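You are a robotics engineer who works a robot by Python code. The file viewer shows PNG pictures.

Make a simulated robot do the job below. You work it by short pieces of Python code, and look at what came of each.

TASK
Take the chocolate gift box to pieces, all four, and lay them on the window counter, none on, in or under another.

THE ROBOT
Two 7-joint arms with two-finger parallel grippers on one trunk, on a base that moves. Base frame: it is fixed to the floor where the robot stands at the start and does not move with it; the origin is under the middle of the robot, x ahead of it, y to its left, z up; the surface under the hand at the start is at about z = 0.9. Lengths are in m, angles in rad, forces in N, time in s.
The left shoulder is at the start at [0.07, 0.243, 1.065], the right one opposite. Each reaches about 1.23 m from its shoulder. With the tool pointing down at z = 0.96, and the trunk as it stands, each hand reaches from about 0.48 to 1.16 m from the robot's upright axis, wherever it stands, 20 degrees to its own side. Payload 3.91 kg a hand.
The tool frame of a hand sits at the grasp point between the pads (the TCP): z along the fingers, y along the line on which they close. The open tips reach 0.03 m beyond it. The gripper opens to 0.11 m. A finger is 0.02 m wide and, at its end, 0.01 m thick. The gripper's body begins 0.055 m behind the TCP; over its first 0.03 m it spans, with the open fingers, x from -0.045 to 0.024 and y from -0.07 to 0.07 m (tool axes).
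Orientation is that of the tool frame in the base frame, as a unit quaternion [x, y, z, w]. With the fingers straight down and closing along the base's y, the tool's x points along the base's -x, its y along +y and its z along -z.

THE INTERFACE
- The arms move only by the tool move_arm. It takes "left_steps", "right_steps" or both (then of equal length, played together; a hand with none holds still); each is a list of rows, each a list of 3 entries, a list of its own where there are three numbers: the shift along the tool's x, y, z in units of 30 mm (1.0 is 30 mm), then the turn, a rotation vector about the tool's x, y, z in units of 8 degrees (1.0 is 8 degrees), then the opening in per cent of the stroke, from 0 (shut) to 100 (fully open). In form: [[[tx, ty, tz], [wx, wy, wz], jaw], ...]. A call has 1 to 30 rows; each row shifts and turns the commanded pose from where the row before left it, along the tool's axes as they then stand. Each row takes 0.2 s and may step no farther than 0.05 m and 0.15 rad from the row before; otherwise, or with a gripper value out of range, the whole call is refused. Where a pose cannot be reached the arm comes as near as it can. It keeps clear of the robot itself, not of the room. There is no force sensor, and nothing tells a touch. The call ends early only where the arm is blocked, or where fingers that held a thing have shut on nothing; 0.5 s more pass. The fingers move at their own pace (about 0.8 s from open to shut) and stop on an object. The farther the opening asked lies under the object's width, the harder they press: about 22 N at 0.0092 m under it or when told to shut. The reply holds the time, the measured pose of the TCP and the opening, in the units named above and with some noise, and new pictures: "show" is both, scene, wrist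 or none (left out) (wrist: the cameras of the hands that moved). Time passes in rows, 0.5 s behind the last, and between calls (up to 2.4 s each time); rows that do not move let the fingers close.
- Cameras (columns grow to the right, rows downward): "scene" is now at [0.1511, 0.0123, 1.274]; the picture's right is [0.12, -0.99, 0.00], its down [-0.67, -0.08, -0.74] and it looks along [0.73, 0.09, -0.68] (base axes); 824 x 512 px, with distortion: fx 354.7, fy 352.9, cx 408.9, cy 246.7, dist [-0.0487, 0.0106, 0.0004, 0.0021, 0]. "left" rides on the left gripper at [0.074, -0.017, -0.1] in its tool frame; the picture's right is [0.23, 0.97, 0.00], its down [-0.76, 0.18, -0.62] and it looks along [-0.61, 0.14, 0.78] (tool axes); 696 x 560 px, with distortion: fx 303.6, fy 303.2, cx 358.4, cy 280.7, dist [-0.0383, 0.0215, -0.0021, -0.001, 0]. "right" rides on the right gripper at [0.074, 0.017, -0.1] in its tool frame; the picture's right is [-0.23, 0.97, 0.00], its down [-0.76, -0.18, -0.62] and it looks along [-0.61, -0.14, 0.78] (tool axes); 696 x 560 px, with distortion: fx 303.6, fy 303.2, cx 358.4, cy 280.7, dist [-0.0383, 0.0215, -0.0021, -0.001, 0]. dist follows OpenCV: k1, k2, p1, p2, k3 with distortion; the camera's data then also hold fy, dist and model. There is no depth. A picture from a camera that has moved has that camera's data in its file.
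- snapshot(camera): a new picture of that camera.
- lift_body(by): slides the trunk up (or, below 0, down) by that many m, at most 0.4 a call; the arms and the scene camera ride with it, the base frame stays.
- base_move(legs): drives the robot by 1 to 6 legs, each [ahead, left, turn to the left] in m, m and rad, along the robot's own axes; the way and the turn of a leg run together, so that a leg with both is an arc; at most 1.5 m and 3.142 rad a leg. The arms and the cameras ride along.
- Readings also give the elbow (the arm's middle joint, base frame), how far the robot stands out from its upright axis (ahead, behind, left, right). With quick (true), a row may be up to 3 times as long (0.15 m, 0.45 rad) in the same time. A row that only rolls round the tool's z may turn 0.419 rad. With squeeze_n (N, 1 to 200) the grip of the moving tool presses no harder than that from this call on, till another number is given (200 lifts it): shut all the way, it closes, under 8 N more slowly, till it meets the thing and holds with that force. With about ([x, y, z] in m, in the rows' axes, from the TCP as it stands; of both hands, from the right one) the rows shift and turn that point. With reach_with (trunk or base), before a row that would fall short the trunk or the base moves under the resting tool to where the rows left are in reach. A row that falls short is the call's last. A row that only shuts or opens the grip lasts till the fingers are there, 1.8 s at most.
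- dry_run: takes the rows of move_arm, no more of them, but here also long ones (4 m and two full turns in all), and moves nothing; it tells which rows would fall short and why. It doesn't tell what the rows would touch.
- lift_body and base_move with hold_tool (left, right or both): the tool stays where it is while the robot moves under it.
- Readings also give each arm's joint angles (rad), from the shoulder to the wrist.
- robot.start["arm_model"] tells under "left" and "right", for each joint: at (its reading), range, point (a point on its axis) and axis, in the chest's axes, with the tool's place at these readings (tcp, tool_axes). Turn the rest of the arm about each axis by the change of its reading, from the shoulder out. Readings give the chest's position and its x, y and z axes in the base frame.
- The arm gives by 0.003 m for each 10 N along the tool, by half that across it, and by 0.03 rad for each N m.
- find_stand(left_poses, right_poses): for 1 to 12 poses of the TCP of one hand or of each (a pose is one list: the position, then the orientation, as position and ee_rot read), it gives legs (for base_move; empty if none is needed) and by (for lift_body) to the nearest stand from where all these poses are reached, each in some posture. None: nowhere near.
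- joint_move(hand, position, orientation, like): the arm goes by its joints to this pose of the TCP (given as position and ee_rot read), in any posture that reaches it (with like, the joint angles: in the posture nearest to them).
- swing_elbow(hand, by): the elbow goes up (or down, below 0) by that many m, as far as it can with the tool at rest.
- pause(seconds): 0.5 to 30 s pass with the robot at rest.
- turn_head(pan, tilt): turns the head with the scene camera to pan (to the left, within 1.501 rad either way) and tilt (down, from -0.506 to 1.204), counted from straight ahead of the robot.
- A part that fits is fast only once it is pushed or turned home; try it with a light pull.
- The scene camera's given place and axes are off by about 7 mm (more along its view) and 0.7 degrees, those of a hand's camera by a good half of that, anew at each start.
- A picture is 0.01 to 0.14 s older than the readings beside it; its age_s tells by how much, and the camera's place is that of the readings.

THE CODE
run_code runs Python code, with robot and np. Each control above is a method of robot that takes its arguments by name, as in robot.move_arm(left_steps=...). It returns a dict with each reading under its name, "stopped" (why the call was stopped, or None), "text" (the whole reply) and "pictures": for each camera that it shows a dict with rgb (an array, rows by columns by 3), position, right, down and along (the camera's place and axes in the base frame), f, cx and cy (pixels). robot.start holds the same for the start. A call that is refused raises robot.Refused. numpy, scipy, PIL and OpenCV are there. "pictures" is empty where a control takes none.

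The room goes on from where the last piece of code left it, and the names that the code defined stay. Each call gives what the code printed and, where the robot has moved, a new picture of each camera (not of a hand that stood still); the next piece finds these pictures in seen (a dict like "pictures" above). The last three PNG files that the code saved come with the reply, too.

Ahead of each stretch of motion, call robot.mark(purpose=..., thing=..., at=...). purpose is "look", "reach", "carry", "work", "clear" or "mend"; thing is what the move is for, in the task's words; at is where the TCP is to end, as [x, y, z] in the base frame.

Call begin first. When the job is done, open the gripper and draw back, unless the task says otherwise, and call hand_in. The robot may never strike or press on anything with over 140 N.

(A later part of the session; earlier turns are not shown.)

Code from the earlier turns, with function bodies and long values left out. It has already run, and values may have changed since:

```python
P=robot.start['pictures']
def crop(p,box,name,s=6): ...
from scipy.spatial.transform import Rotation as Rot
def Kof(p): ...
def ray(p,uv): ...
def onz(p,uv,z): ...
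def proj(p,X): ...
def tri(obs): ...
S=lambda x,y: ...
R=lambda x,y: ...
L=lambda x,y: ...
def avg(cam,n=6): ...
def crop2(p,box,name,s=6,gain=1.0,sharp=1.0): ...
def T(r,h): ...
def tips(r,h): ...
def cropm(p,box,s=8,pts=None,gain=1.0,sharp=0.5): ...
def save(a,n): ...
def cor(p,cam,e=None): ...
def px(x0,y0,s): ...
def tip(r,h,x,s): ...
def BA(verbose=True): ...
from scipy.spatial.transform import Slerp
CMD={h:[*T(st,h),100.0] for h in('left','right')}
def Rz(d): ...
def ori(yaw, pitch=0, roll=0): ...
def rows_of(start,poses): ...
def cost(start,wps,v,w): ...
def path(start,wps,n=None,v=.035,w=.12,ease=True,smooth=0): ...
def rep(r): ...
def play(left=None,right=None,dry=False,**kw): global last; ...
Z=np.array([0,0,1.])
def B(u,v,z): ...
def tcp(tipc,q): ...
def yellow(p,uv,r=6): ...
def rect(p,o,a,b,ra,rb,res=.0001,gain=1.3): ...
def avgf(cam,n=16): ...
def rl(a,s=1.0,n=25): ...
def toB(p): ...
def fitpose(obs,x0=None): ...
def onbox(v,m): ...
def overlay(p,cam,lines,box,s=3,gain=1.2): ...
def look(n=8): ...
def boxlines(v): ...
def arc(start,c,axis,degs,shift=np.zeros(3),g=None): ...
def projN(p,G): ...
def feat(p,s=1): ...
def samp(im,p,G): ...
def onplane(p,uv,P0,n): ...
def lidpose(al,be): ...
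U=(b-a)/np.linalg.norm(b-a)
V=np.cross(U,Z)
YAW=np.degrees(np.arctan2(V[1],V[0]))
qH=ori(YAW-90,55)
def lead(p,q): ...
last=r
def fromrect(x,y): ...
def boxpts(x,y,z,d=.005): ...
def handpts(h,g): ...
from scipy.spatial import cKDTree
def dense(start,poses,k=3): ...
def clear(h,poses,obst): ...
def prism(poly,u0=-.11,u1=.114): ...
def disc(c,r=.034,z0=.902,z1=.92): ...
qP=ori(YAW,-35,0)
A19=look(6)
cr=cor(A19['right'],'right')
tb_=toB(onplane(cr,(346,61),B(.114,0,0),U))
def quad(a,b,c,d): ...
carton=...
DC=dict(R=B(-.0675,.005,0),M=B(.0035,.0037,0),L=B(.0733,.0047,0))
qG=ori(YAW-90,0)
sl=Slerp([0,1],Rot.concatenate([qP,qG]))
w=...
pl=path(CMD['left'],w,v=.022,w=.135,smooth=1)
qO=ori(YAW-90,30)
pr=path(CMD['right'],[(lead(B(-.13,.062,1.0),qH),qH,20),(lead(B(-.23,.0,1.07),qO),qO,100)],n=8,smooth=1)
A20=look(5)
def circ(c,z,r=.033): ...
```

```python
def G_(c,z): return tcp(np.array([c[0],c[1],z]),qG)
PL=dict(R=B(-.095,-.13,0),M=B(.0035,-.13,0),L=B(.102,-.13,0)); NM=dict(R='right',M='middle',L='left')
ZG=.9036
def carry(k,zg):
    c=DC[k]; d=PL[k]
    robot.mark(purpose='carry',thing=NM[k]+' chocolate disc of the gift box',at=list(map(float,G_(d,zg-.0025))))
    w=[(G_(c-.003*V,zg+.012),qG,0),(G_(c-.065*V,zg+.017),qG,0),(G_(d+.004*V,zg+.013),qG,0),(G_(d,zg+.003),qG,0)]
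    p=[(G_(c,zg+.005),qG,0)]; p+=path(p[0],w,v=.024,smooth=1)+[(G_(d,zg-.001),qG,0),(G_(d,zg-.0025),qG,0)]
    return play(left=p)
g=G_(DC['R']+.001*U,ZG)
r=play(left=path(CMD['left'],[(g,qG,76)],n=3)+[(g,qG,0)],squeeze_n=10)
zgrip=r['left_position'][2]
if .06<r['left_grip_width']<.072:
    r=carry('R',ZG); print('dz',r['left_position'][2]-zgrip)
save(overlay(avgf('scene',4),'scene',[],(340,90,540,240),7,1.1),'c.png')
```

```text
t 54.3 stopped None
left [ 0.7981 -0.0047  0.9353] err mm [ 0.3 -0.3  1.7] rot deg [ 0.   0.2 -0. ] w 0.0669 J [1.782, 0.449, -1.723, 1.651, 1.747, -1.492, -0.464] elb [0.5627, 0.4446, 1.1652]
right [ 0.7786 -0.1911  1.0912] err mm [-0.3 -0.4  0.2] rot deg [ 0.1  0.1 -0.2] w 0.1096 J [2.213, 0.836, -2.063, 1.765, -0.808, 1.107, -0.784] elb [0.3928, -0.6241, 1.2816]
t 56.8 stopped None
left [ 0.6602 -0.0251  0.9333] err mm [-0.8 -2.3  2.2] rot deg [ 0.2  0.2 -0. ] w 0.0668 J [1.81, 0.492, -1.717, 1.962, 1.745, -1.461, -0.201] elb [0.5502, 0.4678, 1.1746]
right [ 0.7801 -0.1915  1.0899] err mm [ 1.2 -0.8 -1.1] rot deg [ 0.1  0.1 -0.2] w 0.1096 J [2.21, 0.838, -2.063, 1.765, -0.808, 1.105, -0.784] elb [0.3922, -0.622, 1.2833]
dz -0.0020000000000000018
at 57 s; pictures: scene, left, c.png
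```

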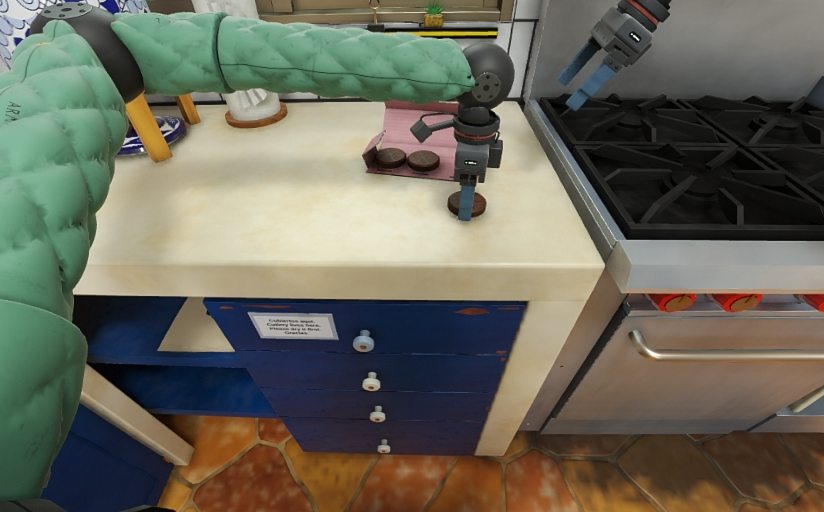

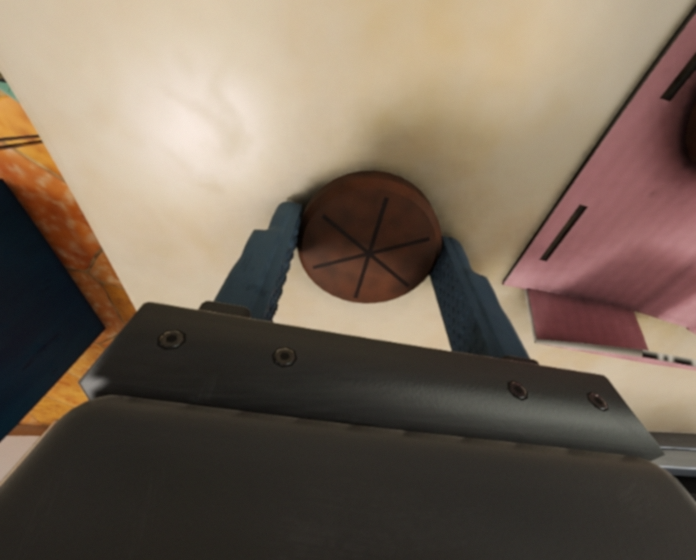

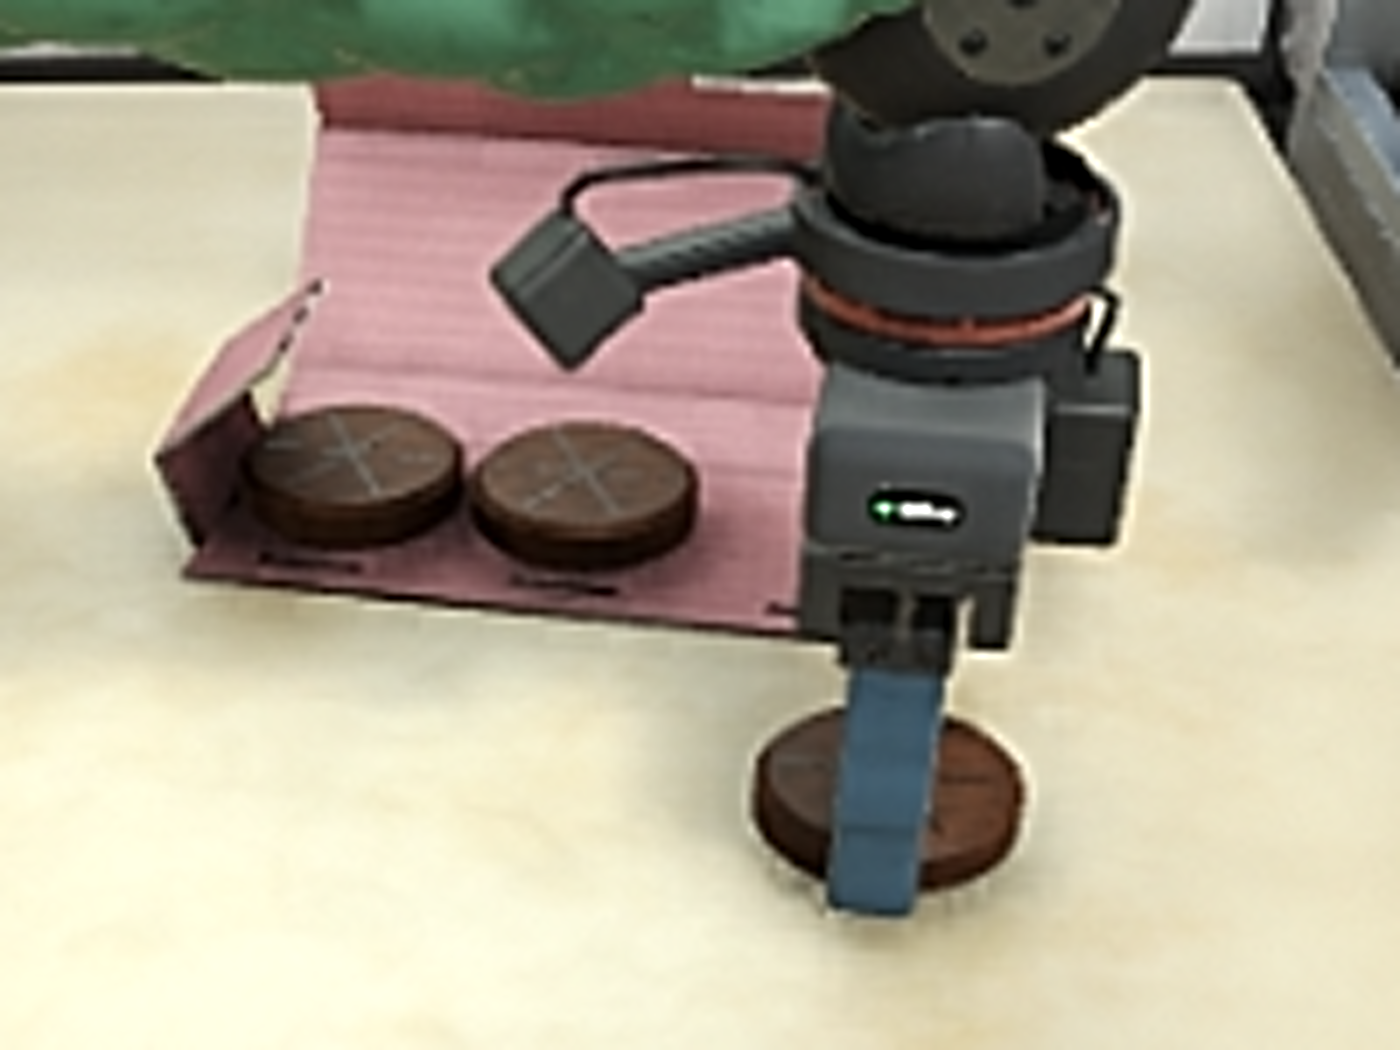

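```python
def minclear(h,poses,obst):
    tr=cKDTree(obst); return min(tr.query(p+q.apply(np.vstack(handpts(h,g))))[0].min() for p,q,g in dense(CMD[h],poses))
def letgo(k):
    robot.mark(purpose='clear',thing=NM[k]+' chocolate disc of the gift box',at=list(map(float,CMD['left'][0])))
    return play(left=[(CMD['left'][0],qG,76)])
def fetch(k0,k,via,du=0):
    g=G_(DC[k]+du*U,ZG)
    w=[(G_(PL[k0],.935),qG,76),(G_(via,.944),qG,76),(G_(DC[k]+du*U,.938),qG,76),(G_(DC[k]+du*U,.914),qG,76)]
    p=path(CMD['left'],w,v=.023,smooth=1)+[(G_(DC[k]+du*U,.907),qG,76),(g,qG,76)]
    c=minclear('left',p,np.vstack([carton,disc(DC[k],.033,.902,.917),disc(PL[k0],.033,.899,.914)])); print('clearance',c)
    assert c>.003
    robot.mark(purpose='reach',thing=NM[k]+' chocolate disc of the gift box',at=list(map(float,g)))
    return play(left=p+[(g,qG,0)],squeeze_n=10)
letgo('R')
r=fetch('R','M',B(-.04,-.092,0),.0005); zgrip=r['left_position'][2]
if not r['stopped'] and .06<r['left_grip_width']<.072:
    r=carry('M',ZG); print('dz',r['left_position'][2]-zgrip)
save(overlay(avgf('scene',4),'scene',circ(DC['L'],.917,.03),(340,90,540,240),7,1.1),'c.png')
```

```text
t 57.6 stopped None
left [ 0.66   -0.0252  0.9329] err mm [-1.  -2.4  1.8] rot deg [ 0.2  0.3 -0. ] w 0.0836 J [1.81, 0.492, -1.717, 1.962, 1.745, -1.463, -0.201] elb [0.5483, 0.4638, 1.1754]
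right [ 0.7801 -0.1915  1.09  ] err mm [ 1.2 -0.8 -1. ] rot deg [ 0.1  0.1 -0.2] w 0.1096 J [2.21, 0.836, -2.063, 1.765, -0.808, 1.105, -0.785] elb [0.3922, -0.622, 1.2833]
clearance 0.008327285563017303
t 62.2 stopped None
left [0.8013 0.0644 0.9358] err mm [-0.4 -1.6  2.2] rot deg [ 0.   0.2 -0.1] w 0.0668 J [1.785, 0.559, -1.731, 1.693, 1.74, -1.501, -0.531] elb [0.5379, 0.4963, 1.1594]
right [ 0.7801 -0.1914  1.0901] err mm [ 1.2 -0.7 -0.9] rot deg [ 0.1  0.1 -0.2] w 0.1096 J [2.211, 0.838, -2.063, 1.765, -0.808, 1.107, -0.784] elb [0.3905, -0.6224, 1.2807]
t 64.7 stopped None
left [0.6668 0.0742 0.933 ] err mm [-1.5 -1.2  1.9] rot deg [ 0.1  0.2 -0.1] w 0.0667 J [1.812, 0.672, -1.724, 2.028, 1.731, -1.485, -0.312] elb [0.5075, 0.5505, 1.1671]
right [ 0.78   -0.1914  1.0901] err mm [ 1.1 -0.7 -0.9] rot deg [ 0.1  0.1 -0.2] w 0.1096 J [2.21, 0.838, -2.063, 1.763, -0.808, 1.107, -0.785] elb [0.3881, -0.622, 1.2832]
dz -0.0027999999999999137
at 65 s; pictures: scene, left, c.png
```

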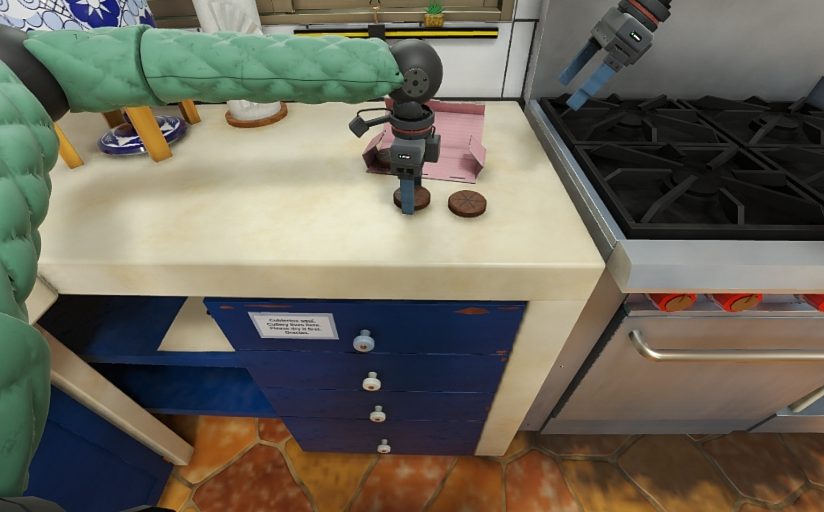

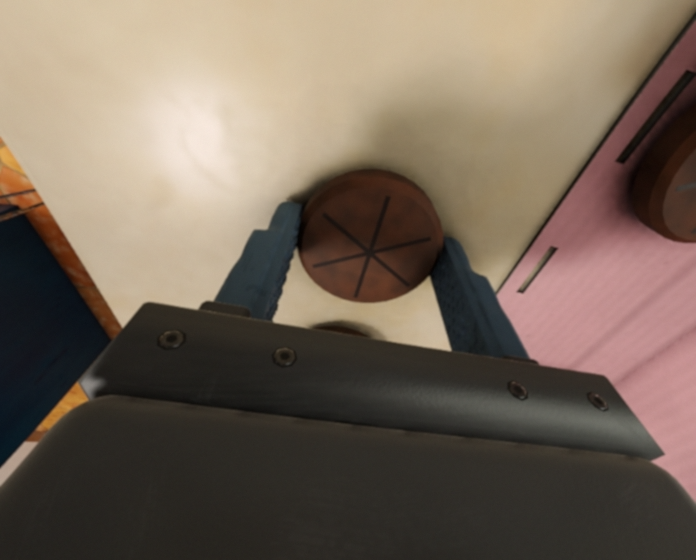

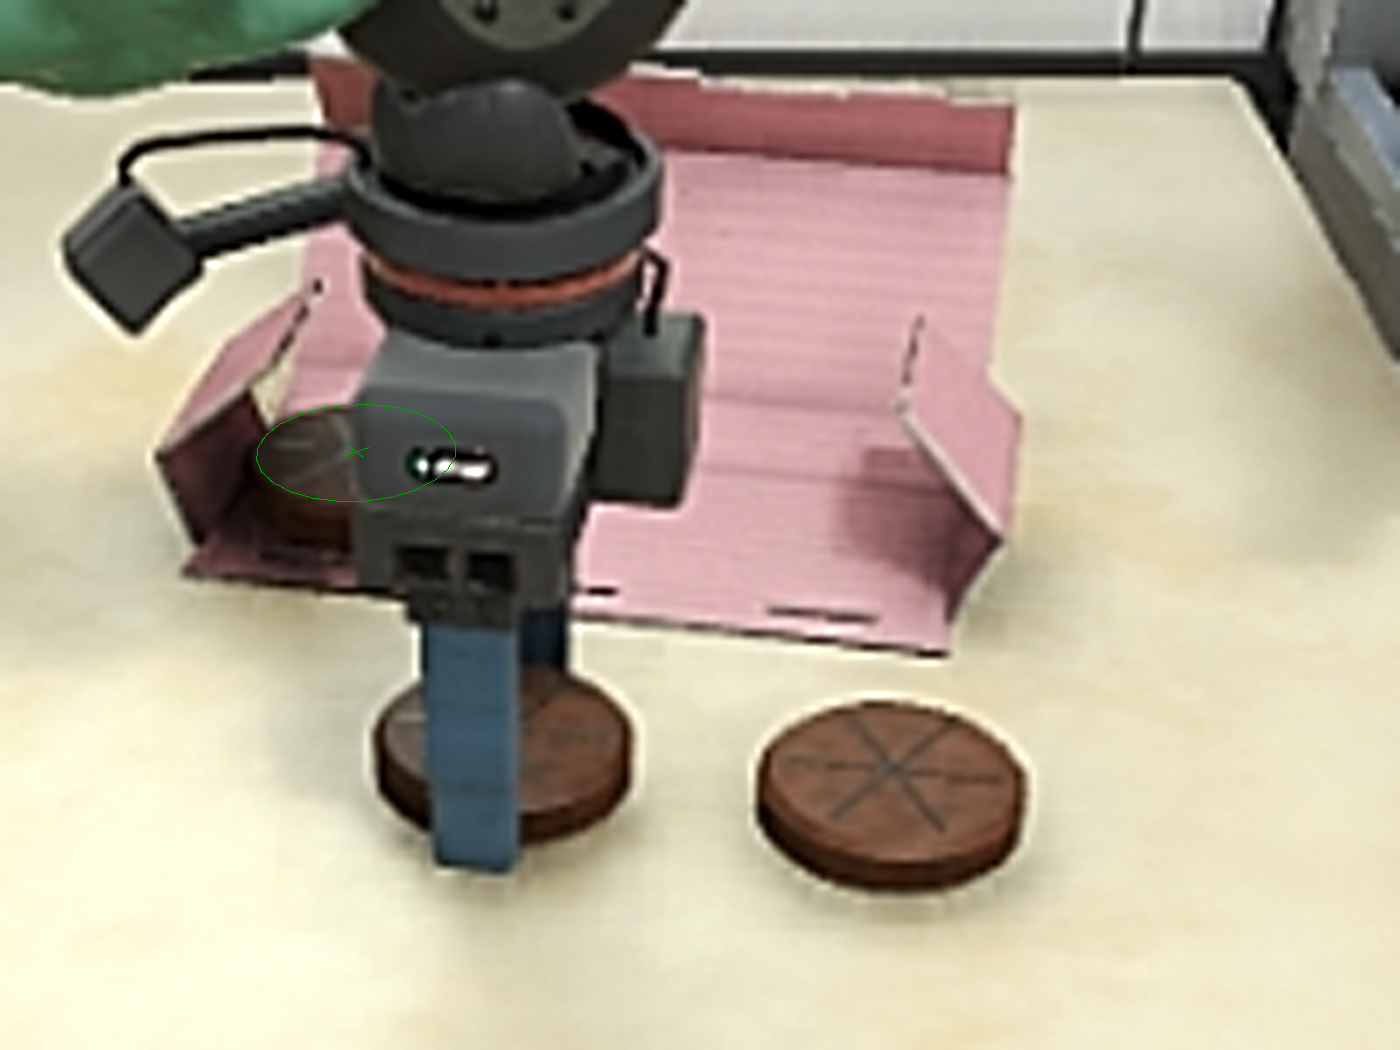

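```python
letgo('M')
r=fetch('M','L',B(.025,-.065,0),-.001); zgrip=r['left_position'][2]
if not r['stopped'] and .06<r['left_grip_width']<.072:
    DC['L']=DC['L']-.002*U
    r=carry('L',ZG); print('dz',r['left_position'][2]-zgrip)
save(overlay(avgf('scene',4),'scene',[],(300,90,520,240),6,1.1),'c.png')
```

```text
t 65.5 stopped None
left [0.6673 0.0743 0.9329] err mm [-1.  -1.1  1.8] rot deg [ 0.1  0.2 -0.1] w 0.0836 J [1.812, 0.672, -1.724, 2.026, 1.733, -1.487, -0.312] elb [0.5075, 0.5505, 1.1671]
right [ 0.78   -0.1915  1.0901] err mm [ 1.1 -0.8 -0.9] rot deg [ 0.1  0.1 -0.2] w 0.1096 J [2.21, 0.838, -2.063, 1.763, -0.808, 1.107, -0.785] elb [0.3881, -0.622, 1.2832]
clearance 0.00834493405870032
t 69.9 stopped None
left [0.809  0.1338 0.9357] err mm [ 1.3 -0.2  2.1] rot deg [ 0.1 -0.1 -0. ] w 0.0667 J [1.785, 0.658, -1.733, 1.714, 1.724, -1.511, -0.609] elb [0.5121, 0.5438, 1.1535]
right [ 0.7803 -0.1913  1.0899] err mm [ 1.4 -0.6 -1.1] rot deg [ 0.1  0.1 -0.2] w 0.1096 J [2.211, 0.838, -2.063, 1.765, -0.808, 1.107, -0.785] elb [0.3908, -0.6226, 1.2808]
t 73.0 stopped None
left [0.6758 0.1732 0.9331] err mm [ 0.2 -0.4  2. ] rot deg [ 0.2  0.2 -0. ] w 0.0666 J [1.822, 0.845, -1.742, 2.054, 1.719, -1.508, -0.456] elb [0.4482, 0.6249, 1.1561]
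right [ 0.7805 -0.1905  1.0906] err mm [ 1.6  0.2 -0.4] rot deg [ 0.1  0.1 -0.2] w 0.1096 J [2.21, 0.838, -2.063, 1.763, -0.808, 1.107, -0.787] elb [0.3942, -0.6188, 1.2814]
dz -0.0025999999999999357
at 73 s; pictures: scene, left, c.png
```

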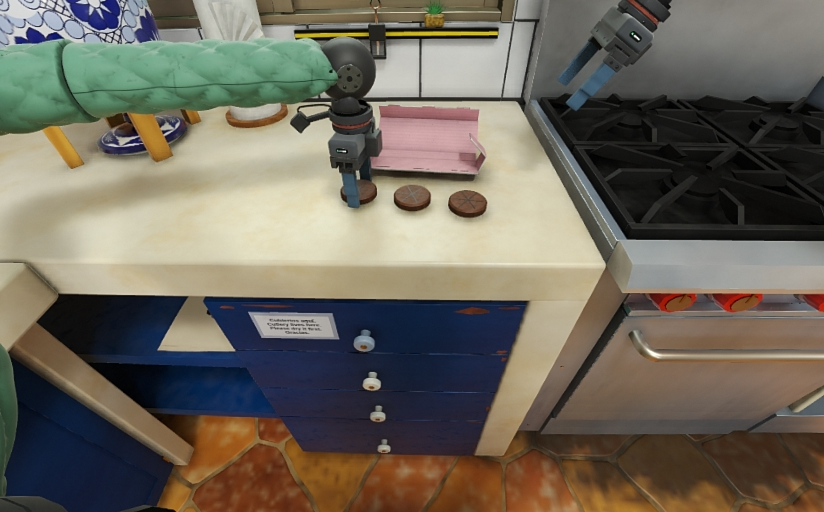

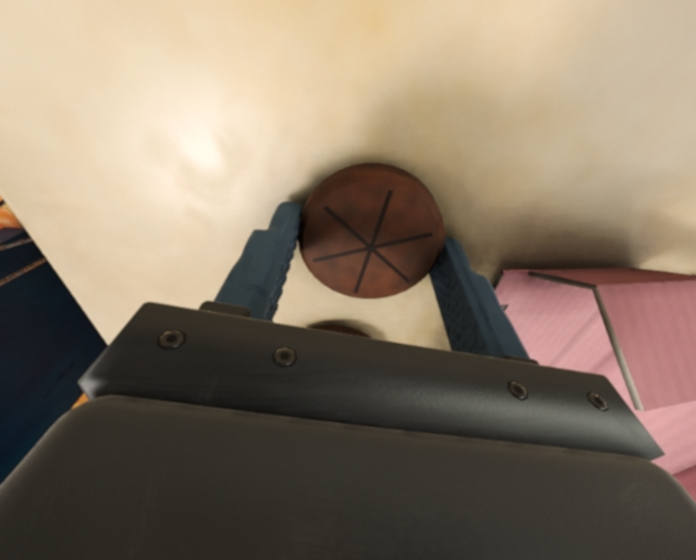

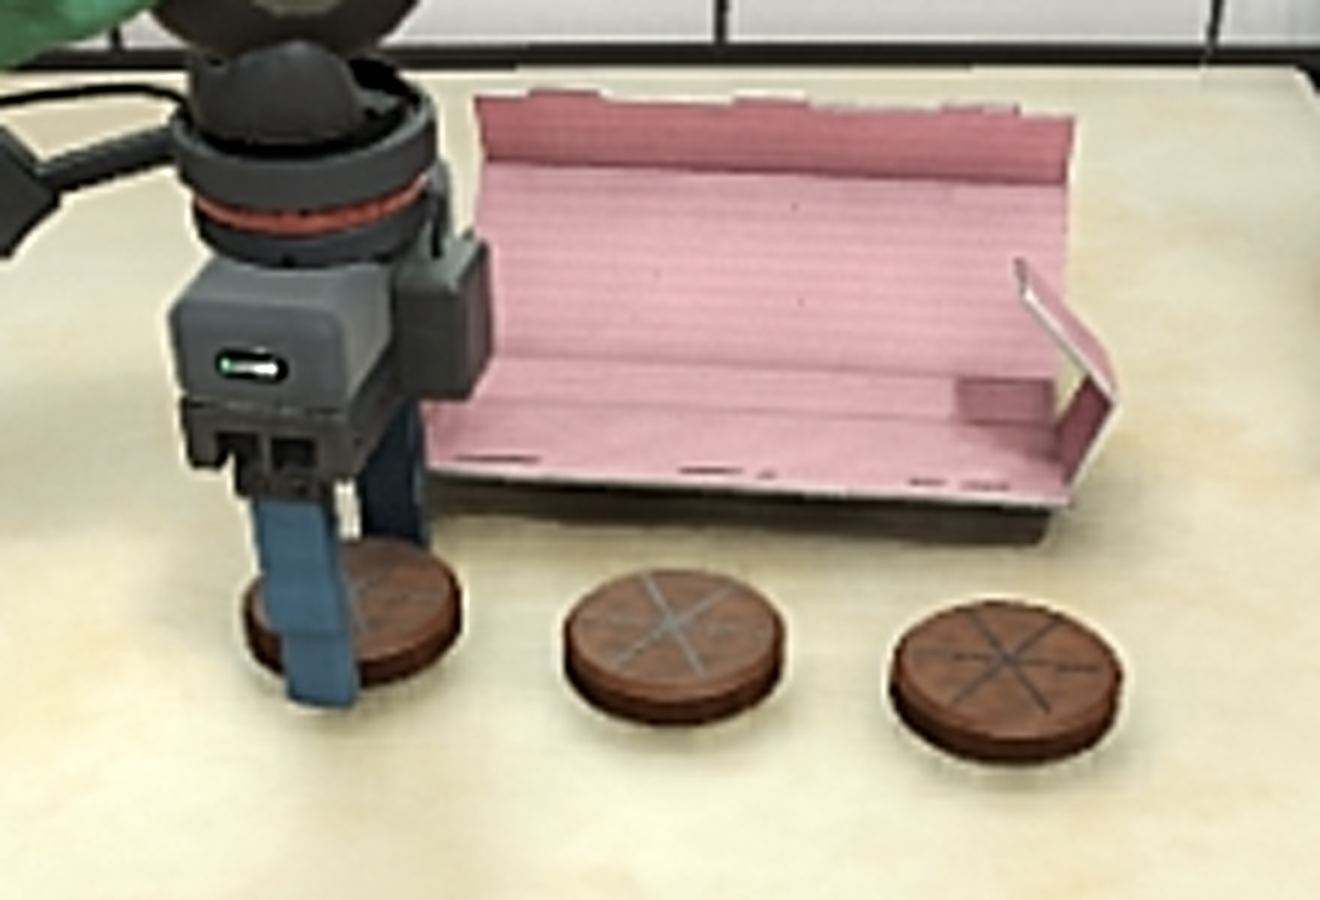

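```python
print(toB(onz(cor(seen['left'],'left'),(503,270),.915)))
letgo('L')
e=G_(PL['L']+.07*U,1.08)
robot.mark(purpose='clear',thing='pieces of the chocolate gift box',at=list(map(float,e)))
r=play(left=path(CMD['left'],[(G_(PL['L'],.945),qG,76),(G_(PL['L']+.012*U,.99),qG,85),(e,qG,100)],v=.03,smooth=1))
A21=look(5)
save(overlay(A21['scene'],'scene',[],(300,80,540,240),6,1.05),'c.png')
```

```text
[ 0.1064 -0.0629  0.915 ]
t 73.5 stopped None
left [0.6759 0.1727 0.9327] err mm [ 0.3 -0.9  1.6] rot deg [ 0.1  0.2 -0. ] w 0.0837 J [1.82, 0.843, -1.742, 2.053, 1.719, -1.51, -0.456] elb [0.4466, 0.6213, 1.1548]
right [ 0.7804 -0.1906  1.0906] err mm [ 1.5  0.1 -0.4] rot deg [ 0.1  0.1 -0.2] w 0.1096 J [2.21, 0.838, -2.063, 1.763, -0.808, 1.107, -0.787] elb [0.3942, -0.6188, 1.2814]
t 75.7 stopped None
left [0.6816 0.2429 1.1131] err mm [ 0.8 -0.5  3.1] rot deg [ 0.   0.  -0.2] w 0.1075 J [2.007, 0.92, -1.632, 1.946, 1.918, -1.735, -0.6] elb [0.3935, 0.6486, 1.2117]
right [ 0.7805 -0.1902  1.0906] err mm [ 1.6  0.5 -0.4] rot deg [ 0.1  0.1 -0.2] w 0.1096 J [2.21, 0.836, -2.063, 1.761, -0.806, 1.108, -0.787] elb [0.3942, -0.6188, 1.2814]
at 76 s; pictures: scene, left, c.png
```

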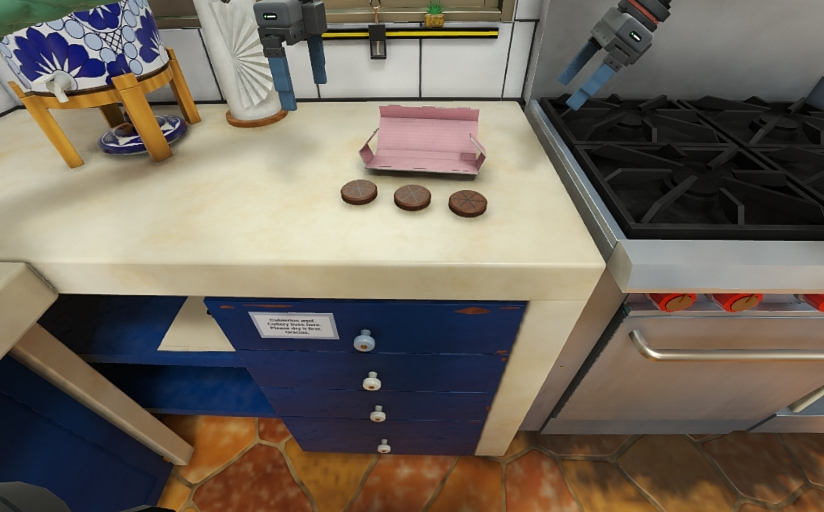

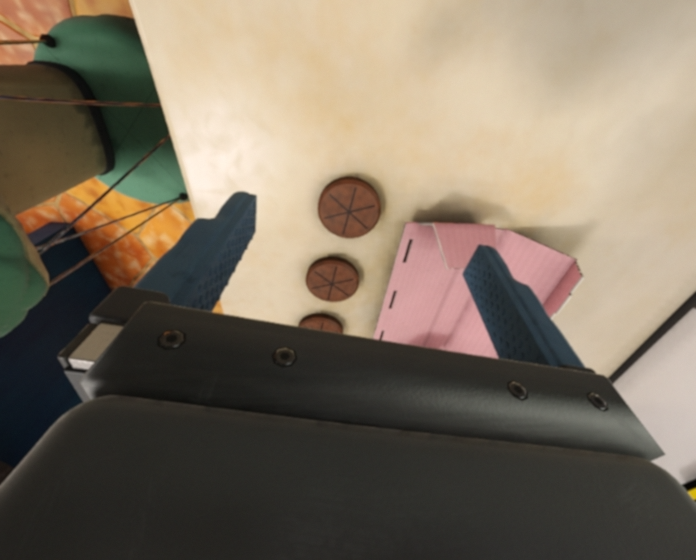

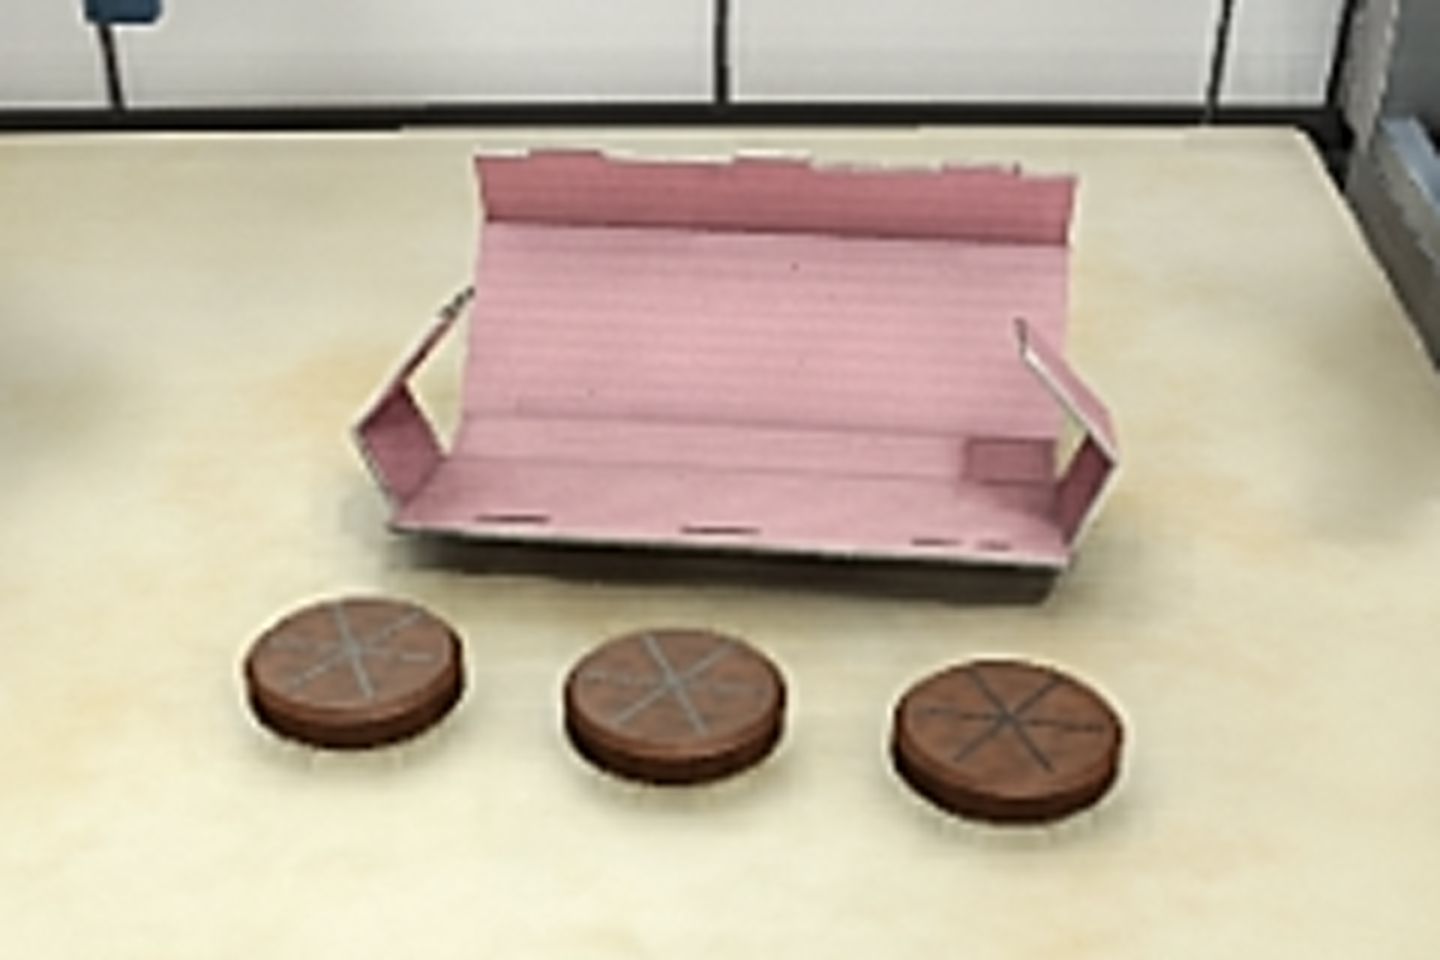

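```python
cs_=cor(A21['scene'],'scene'); fs=px(300,80,6)
ds=[onz(cs_,fs(*x),.9145) for x in[(353,650),(674,685),(1008,718)]]
print([toB(d) for d in ds],[round(np.linalg.norm(a-b)-.067,3) for a,b in zip(ds,ds[1:])])
y,e=tri([(cs_,fs(390,528)),(cor(A21['left'],'left'),(406,222))]); print('lip L',toB(y),e,'lip R',toB(onz(cs_,fs(1069,563),y[2])))
save(np.vstack([P['scene']['rgb'],A21['scene']['rgb'].astype(np.uint8)]),'a.png')
```

```text
[array([ 0.1038, -0.1272,  0.9145]), array([ 0.0026, -0.1282,  0.9145]), array([-0.0974, -0.1271,  0.9145])] [np.float64(0.034), np.float64(0.033)]
lip L [ 0.1085 -0.0695  0.9234] [array([-0.1,  0.1]), array([0.1, 0.3])] lip R [-0.11   -0.0515  0.9234]
at 76 s; pictures: a.png
```

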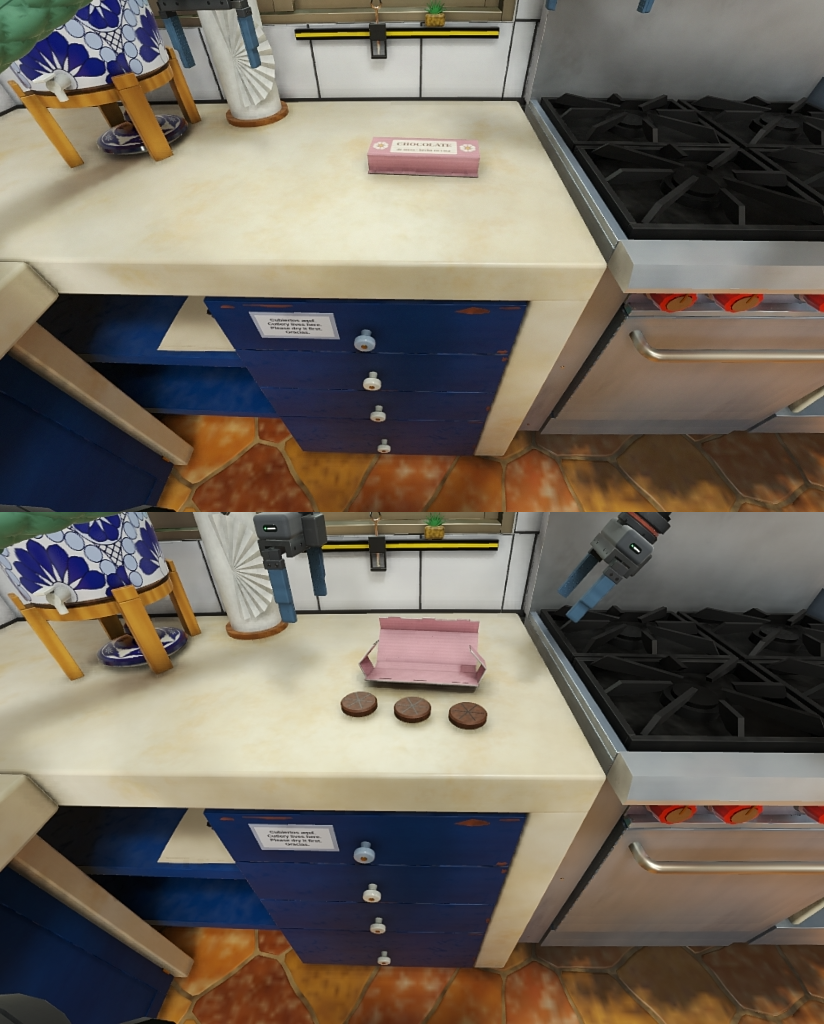

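Request:
hand_in()

```text
Handed in.
```

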